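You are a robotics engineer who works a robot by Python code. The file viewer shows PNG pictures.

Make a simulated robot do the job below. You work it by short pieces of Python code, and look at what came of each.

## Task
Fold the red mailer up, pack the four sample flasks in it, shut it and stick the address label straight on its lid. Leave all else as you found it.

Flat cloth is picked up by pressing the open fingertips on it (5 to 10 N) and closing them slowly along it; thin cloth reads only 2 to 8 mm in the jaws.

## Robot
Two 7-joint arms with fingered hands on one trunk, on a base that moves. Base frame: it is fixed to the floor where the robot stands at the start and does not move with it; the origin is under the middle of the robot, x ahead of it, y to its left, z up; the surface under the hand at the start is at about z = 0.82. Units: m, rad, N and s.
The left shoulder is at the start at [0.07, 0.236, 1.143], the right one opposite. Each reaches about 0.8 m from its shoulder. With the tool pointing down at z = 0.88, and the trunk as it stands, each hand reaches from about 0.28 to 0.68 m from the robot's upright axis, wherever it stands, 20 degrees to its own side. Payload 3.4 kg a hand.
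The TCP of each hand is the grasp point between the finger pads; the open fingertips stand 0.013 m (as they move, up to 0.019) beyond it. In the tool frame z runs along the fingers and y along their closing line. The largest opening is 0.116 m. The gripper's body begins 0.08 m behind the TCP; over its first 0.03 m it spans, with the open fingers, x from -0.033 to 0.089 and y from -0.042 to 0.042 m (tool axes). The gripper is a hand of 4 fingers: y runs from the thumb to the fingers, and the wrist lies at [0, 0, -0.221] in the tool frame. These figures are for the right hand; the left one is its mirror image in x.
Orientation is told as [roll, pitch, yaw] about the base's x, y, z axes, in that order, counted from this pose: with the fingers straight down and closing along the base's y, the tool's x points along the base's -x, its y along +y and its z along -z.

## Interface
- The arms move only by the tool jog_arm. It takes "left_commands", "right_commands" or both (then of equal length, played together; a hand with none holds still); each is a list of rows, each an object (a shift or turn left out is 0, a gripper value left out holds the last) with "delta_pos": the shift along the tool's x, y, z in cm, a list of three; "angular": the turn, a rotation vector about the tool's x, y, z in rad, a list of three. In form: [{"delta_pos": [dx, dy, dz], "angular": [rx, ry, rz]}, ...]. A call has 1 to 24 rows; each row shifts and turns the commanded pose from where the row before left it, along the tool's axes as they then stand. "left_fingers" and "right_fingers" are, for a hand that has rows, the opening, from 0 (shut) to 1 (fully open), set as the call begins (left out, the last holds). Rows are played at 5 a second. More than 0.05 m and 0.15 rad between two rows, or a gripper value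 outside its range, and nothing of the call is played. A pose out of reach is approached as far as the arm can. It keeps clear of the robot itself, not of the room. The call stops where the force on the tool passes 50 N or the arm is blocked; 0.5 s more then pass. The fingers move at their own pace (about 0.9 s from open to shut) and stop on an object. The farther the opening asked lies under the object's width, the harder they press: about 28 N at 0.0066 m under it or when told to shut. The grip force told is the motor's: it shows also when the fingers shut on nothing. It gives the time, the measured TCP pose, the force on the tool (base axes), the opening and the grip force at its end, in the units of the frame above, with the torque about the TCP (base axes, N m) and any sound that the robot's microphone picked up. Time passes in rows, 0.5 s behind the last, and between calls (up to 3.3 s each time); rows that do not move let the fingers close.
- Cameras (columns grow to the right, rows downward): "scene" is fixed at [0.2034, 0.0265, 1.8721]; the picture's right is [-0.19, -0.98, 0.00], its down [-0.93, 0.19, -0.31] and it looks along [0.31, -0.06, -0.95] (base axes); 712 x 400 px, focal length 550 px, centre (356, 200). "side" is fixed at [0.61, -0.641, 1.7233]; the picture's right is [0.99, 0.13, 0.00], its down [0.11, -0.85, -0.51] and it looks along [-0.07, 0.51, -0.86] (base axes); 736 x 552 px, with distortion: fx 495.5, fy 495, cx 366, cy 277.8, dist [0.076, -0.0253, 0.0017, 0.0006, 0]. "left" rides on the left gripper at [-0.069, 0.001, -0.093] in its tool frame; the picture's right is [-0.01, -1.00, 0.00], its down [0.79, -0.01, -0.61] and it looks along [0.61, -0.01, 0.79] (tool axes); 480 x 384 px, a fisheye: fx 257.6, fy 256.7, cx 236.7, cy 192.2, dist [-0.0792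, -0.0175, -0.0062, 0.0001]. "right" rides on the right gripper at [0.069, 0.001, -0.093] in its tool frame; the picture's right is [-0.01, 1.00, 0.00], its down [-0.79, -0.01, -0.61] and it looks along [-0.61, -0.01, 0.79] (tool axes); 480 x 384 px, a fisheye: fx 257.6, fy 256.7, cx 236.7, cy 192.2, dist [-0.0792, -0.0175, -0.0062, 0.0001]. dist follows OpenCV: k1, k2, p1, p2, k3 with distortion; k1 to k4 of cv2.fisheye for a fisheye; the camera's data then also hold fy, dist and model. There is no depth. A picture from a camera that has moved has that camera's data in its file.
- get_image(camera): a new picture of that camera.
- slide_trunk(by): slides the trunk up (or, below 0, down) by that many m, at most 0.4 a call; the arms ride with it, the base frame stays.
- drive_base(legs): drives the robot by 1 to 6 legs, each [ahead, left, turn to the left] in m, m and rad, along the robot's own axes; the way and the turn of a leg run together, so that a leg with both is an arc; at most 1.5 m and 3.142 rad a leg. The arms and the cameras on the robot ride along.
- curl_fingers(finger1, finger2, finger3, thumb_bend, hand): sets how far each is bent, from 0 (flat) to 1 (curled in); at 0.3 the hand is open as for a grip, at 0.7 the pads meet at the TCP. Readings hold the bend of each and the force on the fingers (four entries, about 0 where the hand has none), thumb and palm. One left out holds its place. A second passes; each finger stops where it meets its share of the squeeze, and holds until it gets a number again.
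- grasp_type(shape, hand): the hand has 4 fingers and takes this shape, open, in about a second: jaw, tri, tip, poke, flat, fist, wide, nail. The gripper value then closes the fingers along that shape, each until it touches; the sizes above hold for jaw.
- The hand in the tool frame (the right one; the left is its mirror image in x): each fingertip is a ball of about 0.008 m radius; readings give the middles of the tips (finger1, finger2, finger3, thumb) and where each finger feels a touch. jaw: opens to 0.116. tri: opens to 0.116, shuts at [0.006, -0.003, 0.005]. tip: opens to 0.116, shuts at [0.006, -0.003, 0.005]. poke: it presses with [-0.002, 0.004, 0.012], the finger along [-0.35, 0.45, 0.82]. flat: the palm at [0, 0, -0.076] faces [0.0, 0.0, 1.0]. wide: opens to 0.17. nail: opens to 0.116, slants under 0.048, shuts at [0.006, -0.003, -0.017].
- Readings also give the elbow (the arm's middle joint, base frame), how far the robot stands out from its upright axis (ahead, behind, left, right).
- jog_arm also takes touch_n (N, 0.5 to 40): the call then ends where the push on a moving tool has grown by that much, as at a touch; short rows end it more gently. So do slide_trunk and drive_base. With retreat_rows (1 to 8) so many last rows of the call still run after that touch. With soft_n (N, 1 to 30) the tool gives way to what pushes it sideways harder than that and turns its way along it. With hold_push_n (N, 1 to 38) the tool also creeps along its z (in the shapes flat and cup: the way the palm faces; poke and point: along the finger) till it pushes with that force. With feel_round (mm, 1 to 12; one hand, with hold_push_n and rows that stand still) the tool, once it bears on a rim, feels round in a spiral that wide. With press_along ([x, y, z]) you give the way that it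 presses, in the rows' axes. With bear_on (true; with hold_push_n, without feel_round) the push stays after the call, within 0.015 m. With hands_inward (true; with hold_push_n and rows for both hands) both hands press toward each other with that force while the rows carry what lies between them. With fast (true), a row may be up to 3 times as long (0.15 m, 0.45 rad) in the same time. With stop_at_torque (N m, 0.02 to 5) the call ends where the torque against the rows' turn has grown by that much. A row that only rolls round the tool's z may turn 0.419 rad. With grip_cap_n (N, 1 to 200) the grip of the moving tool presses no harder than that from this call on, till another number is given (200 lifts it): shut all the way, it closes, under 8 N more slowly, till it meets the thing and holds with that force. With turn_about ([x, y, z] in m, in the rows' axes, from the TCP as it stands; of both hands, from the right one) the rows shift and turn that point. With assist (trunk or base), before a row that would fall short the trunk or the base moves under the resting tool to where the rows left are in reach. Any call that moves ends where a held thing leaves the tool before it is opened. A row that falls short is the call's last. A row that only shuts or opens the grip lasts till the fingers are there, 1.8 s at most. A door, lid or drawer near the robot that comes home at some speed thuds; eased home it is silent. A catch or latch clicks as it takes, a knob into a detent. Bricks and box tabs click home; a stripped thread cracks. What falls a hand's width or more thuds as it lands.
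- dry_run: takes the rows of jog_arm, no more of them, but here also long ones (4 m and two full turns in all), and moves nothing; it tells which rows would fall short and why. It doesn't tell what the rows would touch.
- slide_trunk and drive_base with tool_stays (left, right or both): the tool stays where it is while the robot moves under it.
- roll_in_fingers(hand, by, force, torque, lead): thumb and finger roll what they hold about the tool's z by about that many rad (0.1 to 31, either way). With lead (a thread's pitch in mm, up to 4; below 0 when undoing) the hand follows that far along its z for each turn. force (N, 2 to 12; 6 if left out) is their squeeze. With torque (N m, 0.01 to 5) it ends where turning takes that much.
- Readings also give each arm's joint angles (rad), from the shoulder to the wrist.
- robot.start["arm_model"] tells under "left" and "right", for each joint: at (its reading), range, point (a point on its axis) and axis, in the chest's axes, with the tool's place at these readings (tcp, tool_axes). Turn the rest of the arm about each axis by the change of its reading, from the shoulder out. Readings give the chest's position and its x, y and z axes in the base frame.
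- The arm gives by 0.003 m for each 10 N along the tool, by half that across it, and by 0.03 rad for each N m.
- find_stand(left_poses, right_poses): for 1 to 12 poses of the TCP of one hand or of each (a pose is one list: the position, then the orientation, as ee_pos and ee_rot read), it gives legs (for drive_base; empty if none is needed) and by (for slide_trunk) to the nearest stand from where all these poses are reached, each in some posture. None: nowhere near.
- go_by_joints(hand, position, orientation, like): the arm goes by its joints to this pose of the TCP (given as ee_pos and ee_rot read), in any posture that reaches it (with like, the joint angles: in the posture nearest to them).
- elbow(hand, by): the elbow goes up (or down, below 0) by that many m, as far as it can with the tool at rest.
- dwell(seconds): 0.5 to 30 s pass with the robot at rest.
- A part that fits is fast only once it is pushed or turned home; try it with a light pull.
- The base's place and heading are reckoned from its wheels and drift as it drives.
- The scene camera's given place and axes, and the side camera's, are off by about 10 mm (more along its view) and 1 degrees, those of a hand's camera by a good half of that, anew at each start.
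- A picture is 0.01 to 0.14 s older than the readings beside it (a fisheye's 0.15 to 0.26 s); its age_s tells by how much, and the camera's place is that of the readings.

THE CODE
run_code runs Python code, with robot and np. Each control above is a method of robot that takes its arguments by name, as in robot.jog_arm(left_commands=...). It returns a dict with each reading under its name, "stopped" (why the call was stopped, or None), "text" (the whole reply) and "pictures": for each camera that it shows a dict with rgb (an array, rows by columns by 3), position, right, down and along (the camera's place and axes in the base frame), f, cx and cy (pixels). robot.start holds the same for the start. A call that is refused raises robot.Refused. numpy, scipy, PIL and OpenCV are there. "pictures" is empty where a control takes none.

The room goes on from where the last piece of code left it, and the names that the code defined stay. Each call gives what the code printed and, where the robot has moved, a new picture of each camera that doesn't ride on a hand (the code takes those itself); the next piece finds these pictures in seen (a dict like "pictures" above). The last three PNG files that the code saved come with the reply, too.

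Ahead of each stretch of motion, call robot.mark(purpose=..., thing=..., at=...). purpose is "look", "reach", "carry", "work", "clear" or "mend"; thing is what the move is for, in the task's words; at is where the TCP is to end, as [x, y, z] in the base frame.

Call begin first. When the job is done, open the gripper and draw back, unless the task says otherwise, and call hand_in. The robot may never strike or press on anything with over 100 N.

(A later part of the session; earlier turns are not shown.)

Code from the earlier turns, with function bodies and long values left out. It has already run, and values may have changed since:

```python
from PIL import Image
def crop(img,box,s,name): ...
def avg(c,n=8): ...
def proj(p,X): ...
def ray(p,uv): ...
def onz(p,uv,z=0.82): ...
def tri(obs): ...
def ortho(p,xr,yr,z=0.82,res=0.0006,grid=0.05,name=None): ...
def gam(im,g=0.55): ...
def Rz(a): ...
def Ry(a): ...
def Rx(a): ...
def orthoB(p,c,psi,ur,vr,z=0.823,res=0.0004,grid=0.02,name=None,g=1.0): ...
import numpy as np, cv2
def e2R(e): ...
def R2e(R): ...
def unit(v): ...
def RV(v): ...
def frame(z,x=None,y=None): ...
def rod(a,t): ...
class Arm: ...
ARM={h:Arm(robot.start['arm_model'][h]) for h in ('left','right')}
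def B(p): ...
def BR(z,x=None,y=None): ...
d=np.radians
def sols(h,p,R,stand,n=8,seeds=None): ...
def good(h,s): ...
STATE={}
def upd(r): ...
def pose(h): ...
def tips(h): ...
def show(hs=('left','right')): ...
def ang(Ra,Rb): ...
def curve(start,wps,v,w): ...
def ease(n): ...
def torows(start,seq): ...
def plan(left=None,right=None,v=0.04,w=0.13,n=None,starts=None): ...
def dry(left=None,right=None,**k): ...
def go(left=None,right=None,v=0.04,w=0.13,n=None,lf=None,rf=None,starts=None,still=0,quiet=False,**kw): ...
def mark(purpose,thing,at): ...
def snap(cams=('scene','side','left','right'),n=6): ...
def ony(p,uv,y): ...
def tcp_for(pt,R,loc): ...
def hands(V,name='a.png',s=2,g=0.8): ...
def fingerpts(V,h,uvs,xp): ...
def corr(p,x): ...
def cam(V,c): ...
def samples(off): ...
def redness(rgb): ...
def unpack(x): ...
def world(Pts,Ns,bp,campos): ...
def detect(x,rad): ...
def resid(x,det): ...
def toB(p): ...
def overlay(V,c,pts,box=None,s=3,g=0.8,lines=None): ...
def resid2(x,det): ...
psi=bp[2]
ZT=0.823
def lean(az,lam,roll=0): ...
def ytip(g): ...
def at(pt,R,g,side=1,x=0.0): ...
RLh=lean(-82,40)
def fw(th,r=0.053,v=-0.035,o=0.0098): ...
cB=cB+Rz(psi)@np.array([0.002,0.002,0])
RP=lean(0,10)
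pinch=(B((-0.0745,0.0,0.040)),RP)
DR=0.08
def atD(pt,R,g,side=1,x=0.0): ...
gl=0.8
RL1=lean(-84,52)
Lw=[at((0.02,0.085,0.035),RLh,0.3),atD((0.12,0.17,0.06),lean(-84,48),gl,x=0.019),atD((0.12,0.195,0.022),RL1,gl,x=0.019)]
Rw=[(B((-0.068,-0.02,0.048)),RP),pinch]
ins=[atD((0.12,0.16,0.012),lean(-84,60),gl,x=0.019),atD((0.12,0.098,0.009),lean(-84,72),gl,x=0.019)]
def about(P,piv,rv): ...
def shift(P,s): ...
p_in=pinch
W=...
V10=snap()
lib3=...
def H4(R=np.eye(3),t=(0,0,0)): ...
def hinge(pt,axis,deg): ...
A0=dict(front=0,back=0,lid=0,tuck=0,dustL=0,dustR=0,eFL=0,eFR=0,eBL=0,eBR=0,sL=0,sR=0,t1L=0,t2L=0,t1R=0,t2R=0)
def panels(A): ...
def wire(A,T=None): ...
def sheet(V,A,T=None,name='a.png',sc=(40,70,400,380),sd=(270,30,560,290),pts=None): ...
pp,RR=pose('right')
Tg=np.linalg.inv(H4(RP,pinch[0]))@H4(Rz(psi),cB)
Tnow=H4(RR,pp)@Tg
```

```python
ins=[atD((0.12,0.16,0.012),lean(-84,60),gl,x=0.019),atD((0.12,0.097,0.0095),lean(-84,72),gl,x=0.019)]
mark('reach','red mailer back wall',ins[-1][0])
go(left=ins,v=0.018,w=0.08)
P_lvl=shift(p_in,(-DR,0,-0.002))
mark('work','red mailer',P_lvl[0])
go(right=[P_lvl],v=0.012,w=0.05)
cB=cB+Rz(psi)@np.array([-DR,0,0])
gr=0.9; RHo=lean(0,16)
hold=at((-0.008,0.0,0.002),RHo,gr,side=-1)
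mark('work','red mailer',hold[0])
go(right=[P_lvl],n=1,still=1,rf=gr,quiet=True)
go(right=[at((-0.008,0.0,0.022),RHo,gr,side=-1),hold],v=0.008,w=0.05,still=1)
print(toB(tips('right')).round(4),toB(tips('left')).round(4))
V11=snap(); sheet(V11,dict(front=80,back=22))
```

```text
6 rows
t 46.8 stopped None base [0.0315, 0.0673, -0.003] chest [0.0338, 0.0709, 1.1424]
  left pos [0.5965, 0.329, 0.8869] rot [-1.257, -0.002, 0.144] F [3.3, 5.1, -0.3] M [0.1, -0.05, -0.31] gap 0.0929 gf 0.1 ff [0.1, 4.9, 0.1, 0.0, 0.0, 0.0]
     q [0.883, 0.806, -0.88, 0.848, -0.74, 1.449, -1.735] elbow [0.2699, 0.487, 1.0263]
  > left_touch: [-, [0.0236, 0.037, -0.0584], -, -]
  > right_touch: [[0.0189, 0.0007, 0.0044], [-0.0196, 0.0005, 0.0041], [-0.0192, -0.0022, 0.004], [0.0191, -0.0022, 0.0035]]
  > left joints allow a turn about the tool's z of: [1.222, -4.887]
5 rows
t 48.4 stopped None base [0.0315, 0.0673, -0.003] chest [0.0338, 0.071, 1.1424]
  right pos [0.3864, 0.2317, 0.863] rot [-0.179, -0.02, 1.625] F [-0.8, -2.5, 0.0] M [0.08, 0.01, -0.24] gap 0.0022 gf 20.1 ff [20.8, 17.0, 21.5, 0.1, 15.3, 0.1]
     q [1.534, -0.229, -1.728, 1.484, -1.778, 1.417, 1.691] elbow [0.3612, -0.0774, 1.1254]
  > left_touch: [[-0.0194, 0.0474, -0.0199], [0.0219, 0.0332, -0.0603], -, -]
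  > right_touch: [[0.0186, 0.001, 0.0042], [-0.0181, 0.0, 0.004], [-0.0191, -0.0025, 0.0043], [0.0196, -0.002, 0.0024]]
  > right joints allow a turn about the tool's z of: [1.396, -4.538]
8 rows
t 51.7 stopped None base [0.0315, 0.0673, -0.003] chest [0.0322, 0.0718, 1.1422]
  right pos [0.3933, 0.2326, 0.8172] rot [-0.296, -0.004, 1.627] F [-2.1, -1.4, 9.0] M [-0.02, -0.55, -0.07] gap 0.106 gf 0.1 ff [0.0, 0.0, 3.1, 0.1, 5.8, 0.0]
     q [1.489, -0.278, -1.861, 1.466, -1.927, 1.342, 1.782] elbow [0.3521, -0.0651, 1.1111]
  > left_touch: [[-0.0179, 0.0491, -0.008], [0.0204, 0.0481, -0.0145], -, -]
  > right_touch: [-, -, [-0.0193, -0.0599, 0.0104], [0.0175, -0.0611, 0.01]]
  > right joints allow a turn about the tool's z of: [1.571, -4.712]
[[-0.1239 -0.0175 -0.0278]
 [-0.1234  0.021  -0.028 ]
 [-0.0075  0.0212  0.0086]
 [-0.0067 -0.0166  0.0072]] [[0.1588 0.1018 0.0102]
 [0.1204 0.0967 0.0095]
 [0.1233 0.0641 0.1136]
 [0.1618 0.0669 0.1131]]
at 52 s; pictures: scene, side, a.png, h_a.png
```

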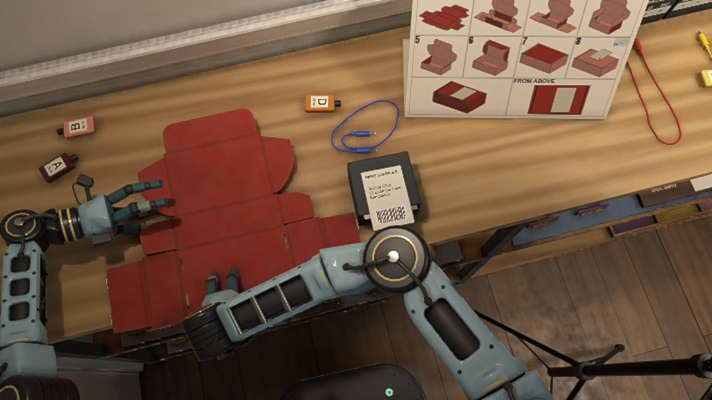

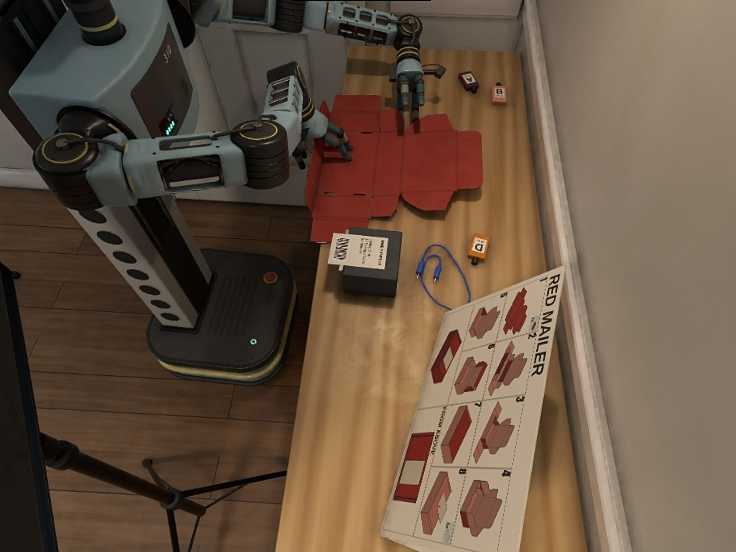

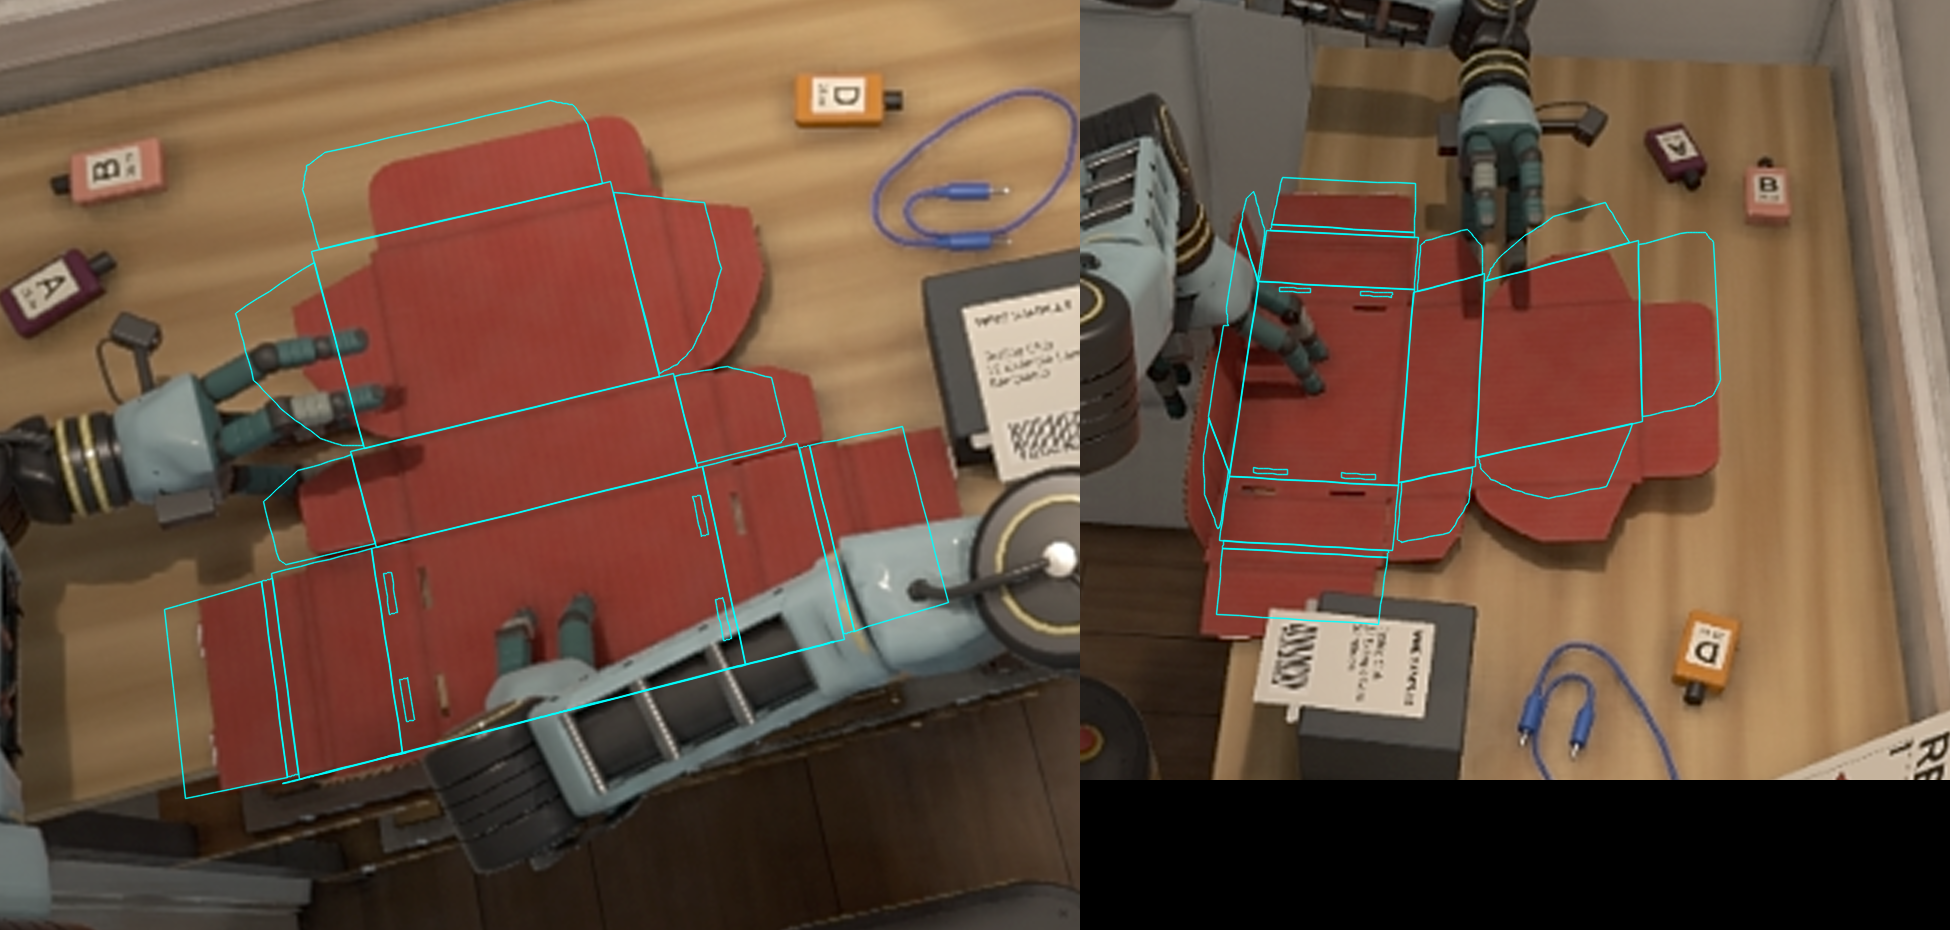

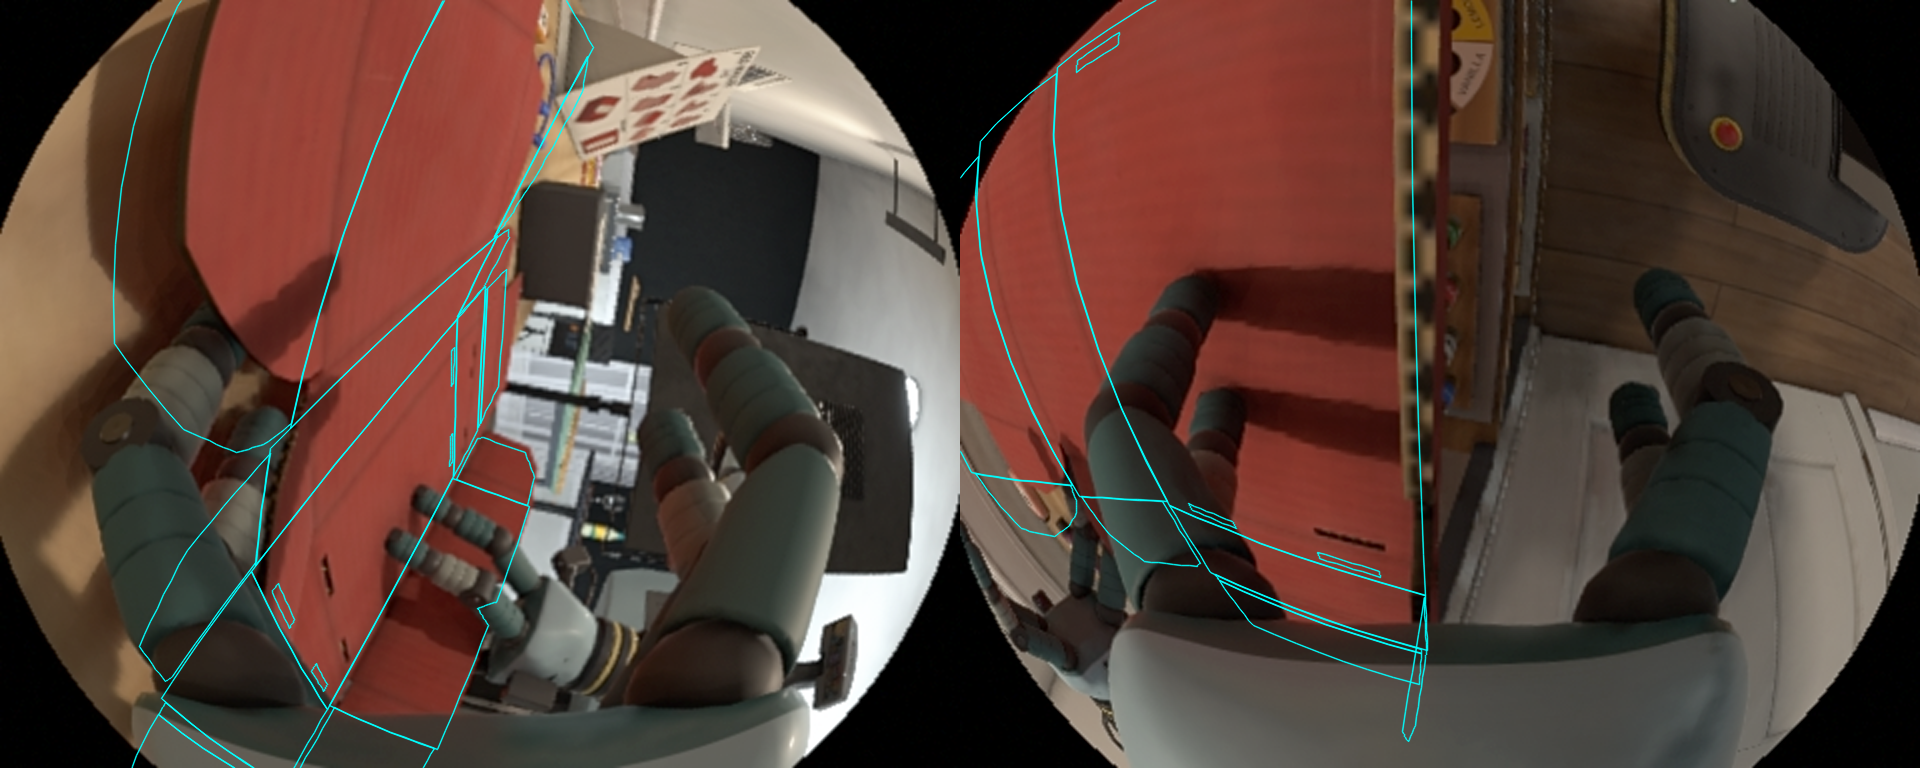

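```python
print(STATE['left_wrist_force'],STATE['left_finger forces'])
a=orthoB(cam(V11,'scene'),cB[:2],psi,(-0.10,0.14),(-0.32,0.26),z=ZT,g=0.7,res=0.0004,grid=0.02)
b=orthoB(cam(V11,'side'),cB[:2],psi,(-0.10,0.14),(-0.32,0.26),z=ZT,g=0.7,res=0.0004,grid=0.02)
Image.fromarray(np.vstack([a,b])).save('a.png')
```

```text
[1.3, 1.0, -2.6] [1.0, 1.1, 0.1, 0.2, 0.1, 0.1]
at 52 s; pictures: a.png
```

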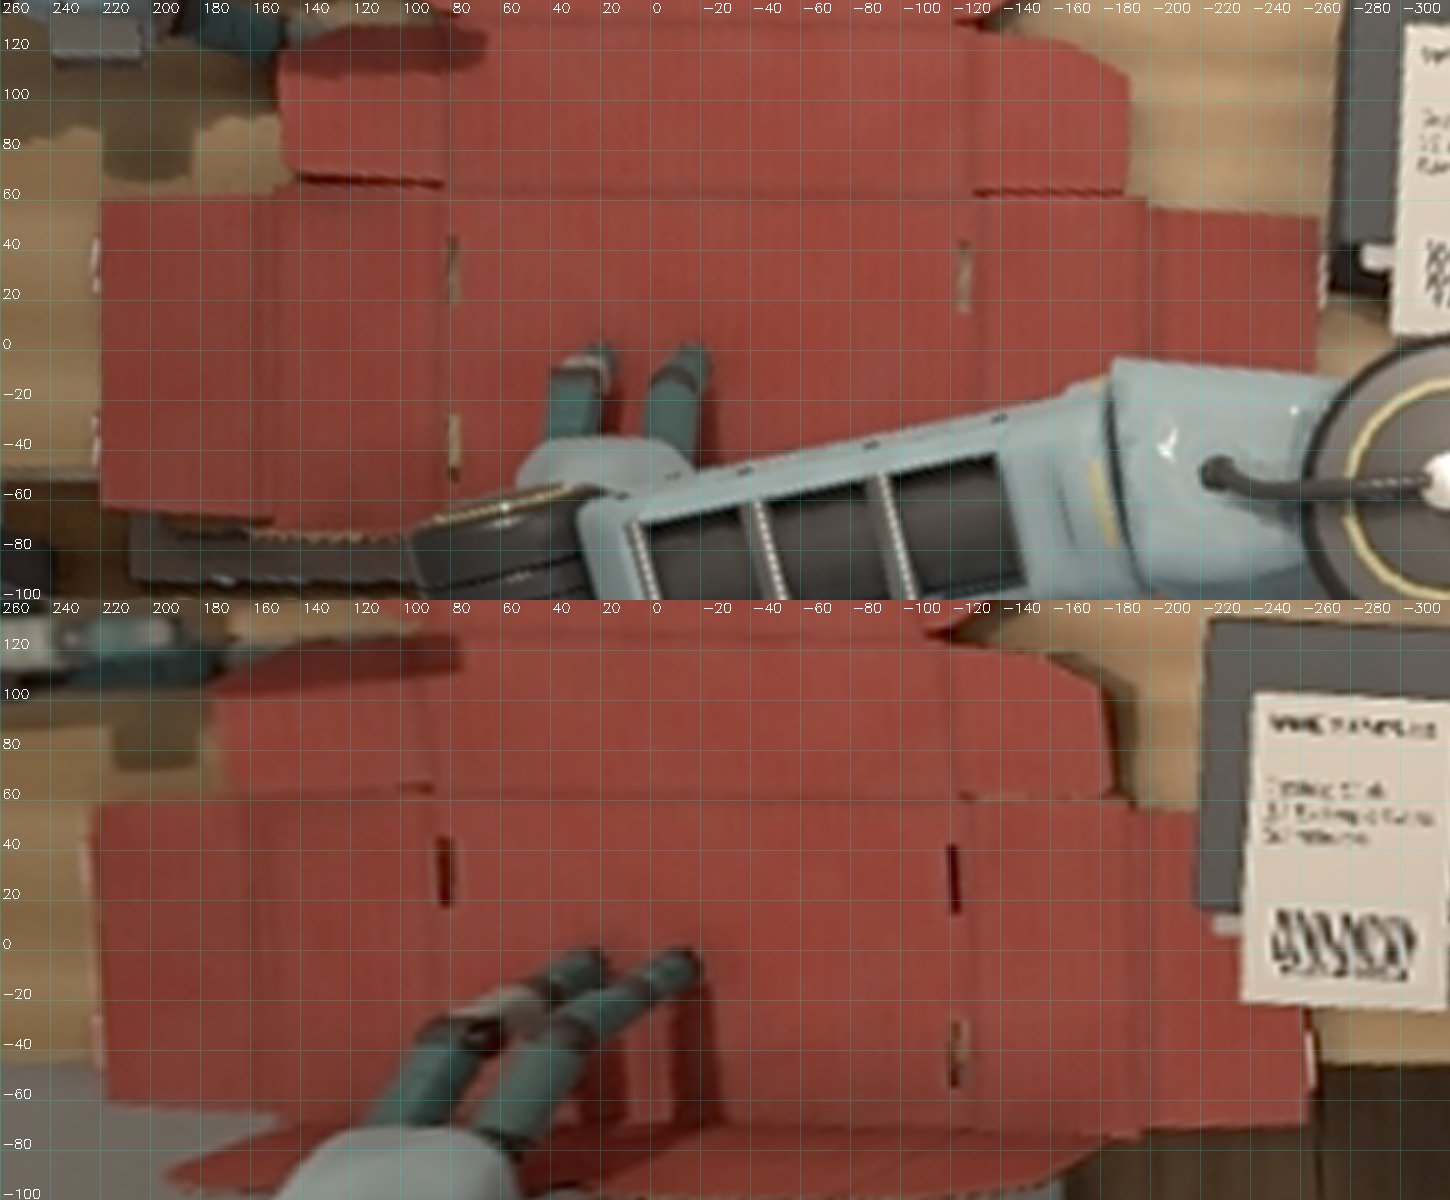

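```python
cB=cB+Rz(psi)@np.array([-0.005,-0.023,0]); psi-=0.0105
lib4 = r'''
from matplotlib.path import Path as _P
'''
lib4 = r'''
def finger(yt):
    b=np.array([0.025,-0.076]); t=np.array([yt,0.005]); L1,L2=0.0425,0.0495
    dd=np.linalg.norm(t-b); a=(L1**2-L2**2+dd**2)/(2*dd); hh=np.sqrt(max(L1**2-a*a,0)); e=(t-b)/dd
    k=b+a*e+hh*np.array([e[1],-e[0]])
    if k[0]>0.0505: k=np.array([0.0505,-0.042])
    return b,k,t
def hand_spheres(h,P,yp,ym=None):
    ym=yp if ym is None else ym; m=1 if h=='right' else -1; S=[];N=[]
    for nm,x,s,yt in(('f1',.019,1,yp),('f2',-.019,1,yp),('f3',-.019,-1,ym),('th',.019,-1,ym)):
        b,k,t=finger(yt)
        for a in np.linspace(0,1,8): q=b+(k-b)*a; S.append((m*x,s*q[0],q[1],0.0097)); N.append(nm+'p')
        for a in np.linspace(0.12,0.75,6): q=k+(t-k)*a; S.append((m*x,s*q[0],q[1],0.0083)); N.append(nm+'d')
        S.append((m*x,s*t[0],t[1],0.008)); N.append(nm+'t')
    for x in(-.021,0,.021):
        for y in(-.03,-.01,.01,.03):
            for z in(-.088,-.111): S.append((x,y,z,0.0125)); N.append('palm')
    for y in(-.01,.01):
        for z in(-.094,-.111): S.append((-m*.042,y,z,0.01)); N.append('block')
    for x in(.04,.052,.064): S.append((m*x,0,-.103,0.006)); N.append('cam')
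    S.append((m*.075,0,-.1,0.017)); N.append('cam')
    for z in(-.14,-.165): S.append((0,0,z,0.035)); N.append('wrist')
    S.append((0,0,-.221,0.06)); N.append('wrist')
    S=np.array(S); return S[:,:3]@P[1].T+P[0],S[:,3],np.array(N)
def polydist(X,poly):
    o=poly[0]; e1=unit(poly[1]-poly[0]); n=unit(np.cross(poly[1]-poly[0],poly[-2]-poly[0])); e2=np.cross(n,e1)
    q=np.c_[(X-o)@e1,(X-o)@e2]; h=(X-o)@n; Q=np.c_[(poly-o)@e1,(poly-o)@e2].astype(np.float32)*1000
    s=np.array([cv2.pointPolygonTest(Q[:-1].reshape(-1,1,2),(float(a*1000),float(b*1000)),True) for a,b in q])/1000
    return np.hypot(np.minimum(s,0),h)-0.0015
def clear(h,P,yp,A,ym=None,T=None,lim=0.006,skip=(),table=True):
    X,r,N=hand_spheres(h,P,yp,ym); out=[]
    for n,poly in wire(A,T).items():
        if n.startswith('slot') or n in skip: continue
        dd=polydist(X,poly)-r
        for nm in np.unique(N[dd<lim]): out.append('%s-%s:%.0f'%(nm,n,1000*dd[N==nm].min()))
    if table:
        dd=X[:,2]-r-0.82; on=((X[:,:2]-TE)@np.array([np.cos(.0534),np.sin(.0534)]))>-r
        for nm in np.unique(N[(dd<lim)&on]): out.append('%s-table:%.0f'%(nm,1000*dd[(N==nm)&on].min()))
    return ' '.join(out)
def ikq(h,P,q=None):
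    Cx=np.array(STATE['chest axes']).T; c0=np.array(STATE['chest position'])
    q,e,Pj=ARM[h].ik(Cx.T@(P[0]-c0),Cx.T@P[1],STATE[h+'_joint angles'] if q is None else q,margin=0.01)
    return q,e,Cx@Pj[3]+c0,Cx@Pj[5]+c0
'''
open('lib4.py','w').write(lib4); exec(lib4)
TE=B((-0.0405,0,0))[:2]
print(toB(tips('left')).round(3),toB(tips('right')).round(3))
def bw(th,r=0.05,v=0.098,o=0.0098):
    t=d(th); return (0.067+r*np.cos(t)+o*np.sin(t), v, -0.0015+r*np.sin(t)-o*np.cos(t))
def LR(au,az,roll):
    return Rz(psi)@frame((-np.tan(d(au)),-1,-np.tan(d(az))),x=(-np.cos(d(roll)),0,-np.sin(d(roll))))
path=[(28,0.116,-5,10,5,0,15),(42,0.104,-3,2,18,0,15),(60,0.098,6,-3,35,0,5),(80,0.098,14,0,48,0,0),(100,0.098,16,6,56,0,0),(120,0.098,14,12,62,-6,0),(143,0.098,12,16,66,-28,0)]
q=None; Lw=[]
for th,v_,au,az,ro,lid,ear in path:
    P_=at(bw(th,v=v_),LR(au,az,ro),0.8,x=0.019); Lw.append(P_); q,e,el,wr=ikq('left',P_,q)
    A=dict(front=80,back=th,lid=lid,eBL=ear)
    print(th,q.round(2),round(e,4),el.round(2),wr.round(2)); print('   L',clear('left',P_,ytip(.8),A,lim=0.003)); print('   R',clear('right',pose('right'),ytip(.9),A,skip=('floor',),lim=0.003))
```

```text
[[0.162 0.126 0.01 ]
 [0.124 0.121 0.009]
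 [0.127 0.088 0.114]
 [0.166 0.092 0.113]] [[-0.119  0.004 -0.028]
 [-0.119  0.043 -0.028]
 [-0.003  0.044  0.009]
 [-0.002  0.006  0.007]]
28 [ 0.82  0.78 -0.82  0.79 -0.65  1.53 -1.9 ] 0.0002 [0.27 0.48 1.01] [0.55 0.55 0.93]
   L f2d-eBL:2 f2p-eBL:-1 f2t-eBL:3
   R f3t-table:2 tht-table:2
42 [ 0.75  0.77 -0.74  0.81 -0.58  1.59 -2.14] 0.0 [0.26 0.48 1.  ] [0.54 0.54 0.91]
   L f2d-back:3 f2t-back:0 f2d-eBL:1 f2p-eBL:-1 f2t-eBL:1
   R f3t-table:2 tht-table:2
60 [ 0.79  0.69 -0.72  0.68 -0.6   1.82 -2.46] 0.0 [0.27 0.47 1.  ] [0.55 0.54 0.9 ]
   L f2d-back:1 f2t-back:0 f2d-eBL:1 f2p-eBL:-1
   R f3t-table:2 tht-table:2
80 [ 0.8   0.71 -0.73  0.73 -0.66  1.92 -2.67] 0.0002 [0.27 0.47 1.  ] [0.56 0.54 0.92]
   L f2d-back:3 f2t-back:0 f2d-eBL:2
   R f3t-table:2 tht-table:2
100 [ 0.7   0.84 -0.7   1.   -0.68  1.83 -2.76] 0.0 [0.24 0.5  1.01] [0.54 0.53 0.94]
   L f2t-back:0 f2d-eBL:3
   R f3t-table:2 tht-table:2
120 [ 0.57  0.98 -0.66  1.26 -0.69  1.67 -2.81] 0.0001 [0.21 0.52 1.01] [0.51 0.53 0.96]
   L f2t-back:0 thp-dustL:-8
   R f3t-table:2 tht-table:2
143 [ 0.45  1.08 -0.63  1.43 -0.69  1.54 -2.88] 0.0 [0.18 0.54 1.02] [0.48 0.52 0.96]
   L f2t-back:0 thp-dustL:-10
   R wrist-tuck:2 f3t-table:2 tht-table:2
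at 52 s; pictures: none, as the robot has not moved
```

```python
path=[(28,0.116,-5,10,5,0,15),(42,0.104,-3,2,18,0,15),(60,0.099,6,-2,35,0,5),(80,0.099,13,0,48,0,0),(100,0.099,16,3,56,0,0),(120,0.099,16,4,62,-6,0),(143,0.099,15,6,66,-28,0)]
Lw=[at(bw(th,v=v_),LR(au,az,ro),0.8,x=0.019) for th,v_,au,az,ro,lid,ear in path]
for P_,(th,v_,au,az,ro,lid,ear) in list(zip(Lw,path))[-2:]: print(th,clear('left',P_,ytip(.8),dict(front=80,back=th,lid=lid),lim=0.003),ikq('left',P_)[0].round(2))
hold2=shift(hold,(0,0,-0.005))
print(clear('right',shift(pose('right'),(0,0,-0.003)),ytip(.9),dict(front=80,back=30),skip=('floor',),lim=0.008))
dry(left=Lw)
mark('work','red mailer back wall',Lw[4][0])
go(right=[hold2],starts={'right':hold},n=2,quiet=True)
go(left=Lw[:5],v=0.009,w=0.09,still=2); show(('right',))
V12=snap(); sheet(V12,dict(front=80,back=100))
```

```text
120 f2t-back:0 thd-dustL:2 thp-dustL:1 f2d-eBL:3 f2t-eBL:3 [ 0.6   0.88 -0.66  1.08 -0.64  1.81 -2.89]
143 f2t-back:0 thp-dustL:1 f2d-eBL:3 f2t-eBL:3 [ 0.48  0.96 -0.63  1.22 -0.63  1.73 -2.97]
palm-front:3 f3t-table:-1 tht-table:-1
12 rows: every row is in reach
left fingertips at the last pose, as now bent (base frame): [[0.501, 0.305, 0.893], [0.487, 0.311, 0.859], [0.388, 0.328, 0.902], [0.403, 0.321, 0.937]]
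18 rows
t 57.1 stopped None base [0.0315, 0.0673, -0.003] chest [0.0323, 0.0707, 1.1401]
  left pos [0.4886, 0.3234, 0.9192] rot [-1.476, -0.991, -0.307] F [3.2, -0.4, -1.9] M [0.0, -0.12, 0.0] gap 0.0926 gf 0.1 ff [0.0, 3.1, 0.0, 0.0, 0.0, 0.0]
     q [0.698, 0.846, -0.719, 0.99, -0.621, 1.829, -2.779] elbow [0.2433, 0.4961, 1.0045]
  > left_mean force: [3.43, 0.18, -1.65]
  > left_touch: [-, [0.0223, 0.0473, 0.0068], -, -]
  > right_mean force: [-2.75, -1.44, 11.97]
  > right_touch: [-, -, [-0.0198, -0.0604, 0.0088], [0.0196, -0.0599, 0.0096]]
  > left joints allow a turn about the tool's z of: [0.349, -6.109]
t 57.1 stopped None base [0.0315, 0.0673, -0.003] chest [0.0323, 0.0707, 1.1401]
  right pos [0.3927, 0.234, 0.8135] rot [-0.308, -0.005, 1.624] F [-3.1, -1.9, 12.3] M [0.02, -0.75, -0.05] gap 0.1041 gf 0.1 ff [0.1, 0.1, 5.2, 0.0, 6.5, 0.0]
     q [1.489, -0.284, -1.868, 1.464, -1.937, 1.344, 1.796] elbow [0.3502, -0.0642, 1.1109]
  > left_mean force: [3.43, 0.18, -1.65]
  > left_touch: [-, [0.0223, 0.0473, 0.0068], -, -]
  > right_mean force: [-2.75, -1.44, 11.97]
  > right_touch: [-, -, [-0.0198, -0.0604, 0.0088], [0.0196, -0.0599, 0.0096]]
  > left joints allow a turn about the tool's z of: [0.349, -6.109]
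at 57 s; pictures: scene, side, a.png, h_a.png
```

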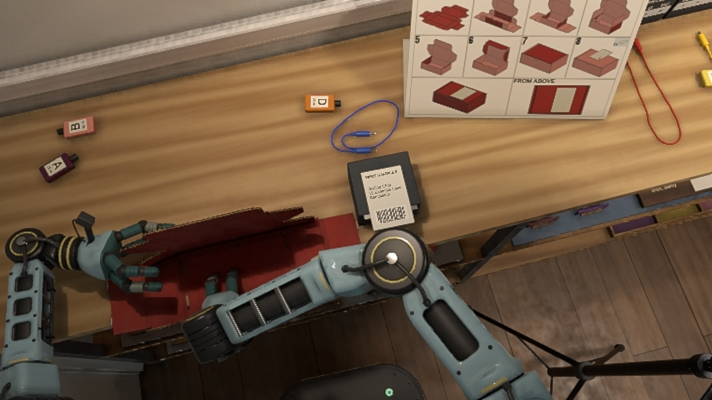

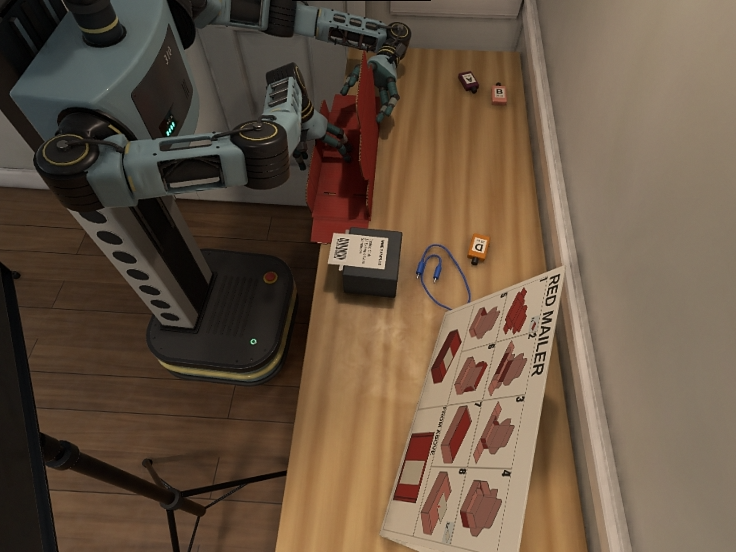

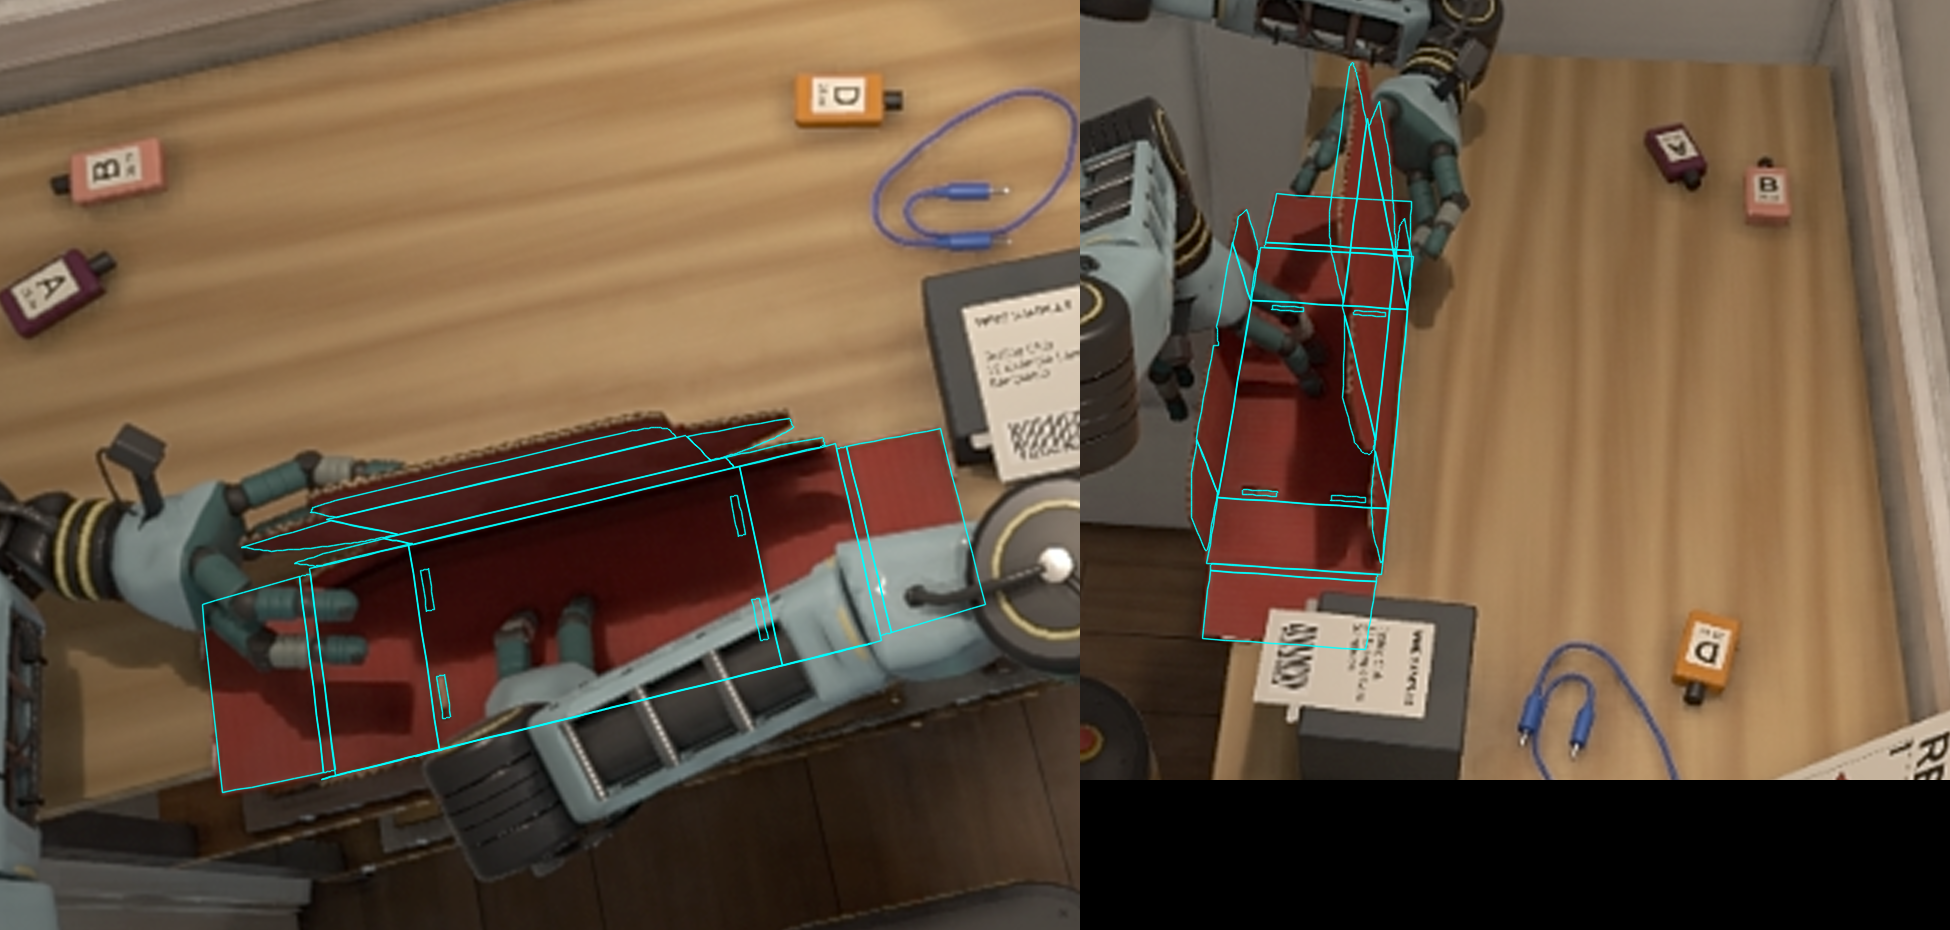

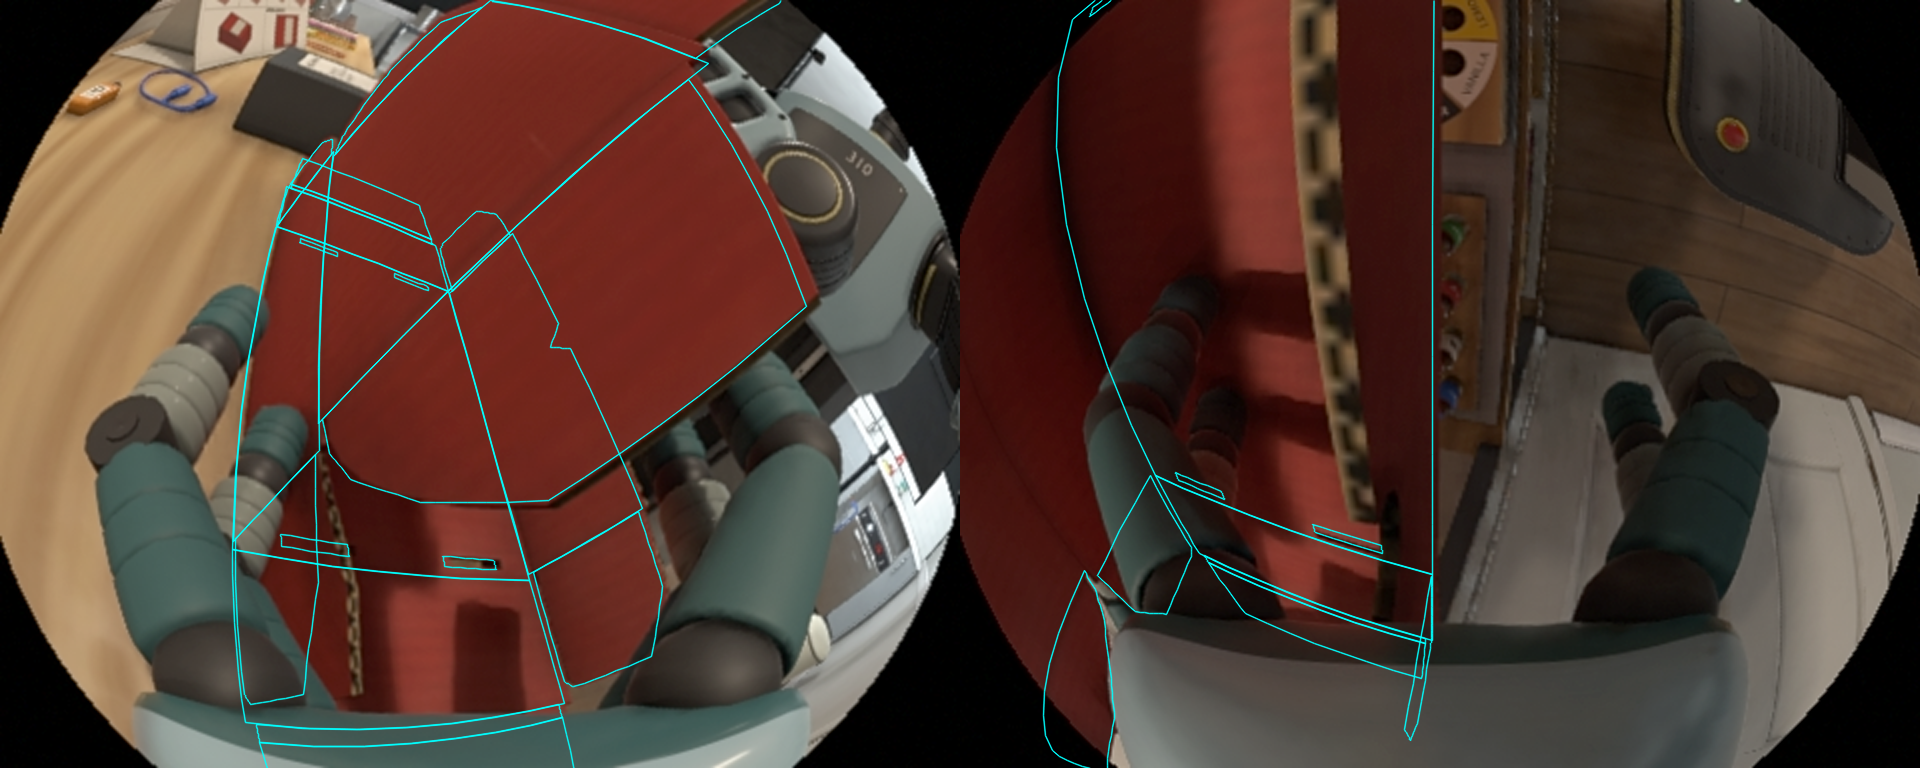

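```python
mark('work','red mailer back wall',Lw[-1][0])
go(left=Lw[5:],v=0.005,w=0.09,still=2,touch_n=7); show(('right',))
print(toB(tips('left')).round(3))
V13=snap(); sheet(V13,dict(front=80,back=141,lid=-24))
```

```text
13 rows
t 58.6 stopped stopped in row 5 (left hand): the force on the tool changed by as much as was asked; the commanded pose now lies on the row's line, as far along as the tool got base [0.0315, 0.0673, -0.003] chest [0.0335, 0.0705, 1.1401]
  left pos [0.4787, 0.3231, 0.9171] rot [-1.45, -1.058, -0.339] F [3.0, 0.4, 0.2] M [0.01, -0.12, 0.03] gap 0.0926 gf 0.0 ff [0.0, 3.1, 0.0, 0.0, 0.1, 0.0]
     q [0.658, 0.873, -0.696, 1.044, -0.623, 1.817, -2.843] elbow [0.2336, 0.5063, 1.0001]
  > left_touch: [-, [0.0224, 0.0482, 0.0056], -, -]
  > right_touch: [-, -, [-0.0182, -0.0577, 0.0117], [0.0188, -0.058, 0.0116]]
  > left joints allow a turn about the tool's z of: [0.175, -6.283]
  > stopped in row 5 (left hand): the force on the tool changed by as much as was asked; the commanded pose now lies on the row's line, as far along as the tool got
t 58.6 stopped stopped in row 5 (left hand): the force on the tool changed by as much as was asked; the commanded pose now lies on the row's line, as far along as the tool got base [0.0315, 0.0673, -0.003] chest [0.0335, 0.0705, 1.1401]
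  right pos [0.3928, 0.234, 0.8151] rot [-0.32, -0.005, 1.625] F [-2.0, 0.5, 5.2] M [0.03, -0.22, -0.02] gap 0.104 gf 0.8 ff [0.1, 0.0, 2.0, 0.0, 2.5, 0.0]
     q [1.496, -0.284, -1.869, 1.477, -1.948, 1.346, 1.81] elbow [0.3527, -0.062, 1.1115]
  > left_touch: [-, [0.0224, 0.0482, 0.0056], -, -]
  > right_touch: [-, -, [-0.0182, -0.0577, 0.0117], [0.0188, -0.058, 0.0116]]
  > left joints allow a turn about the tool's z of: [0.175, -6.283]
  > stopped in row 5 (left hand): the force on the tool changed by as much as was asked; the commanded pose now lies on the row's line, as far along as the tool got
[[ 0.079  0.091  0.085]
 [ 0.062  0.099  0.051]
 [-0.029  0.121  0.103]
 [-0.012  0.113  0.137]]
at 59 s; pictures: scene, side, a.png, h_a.png
```

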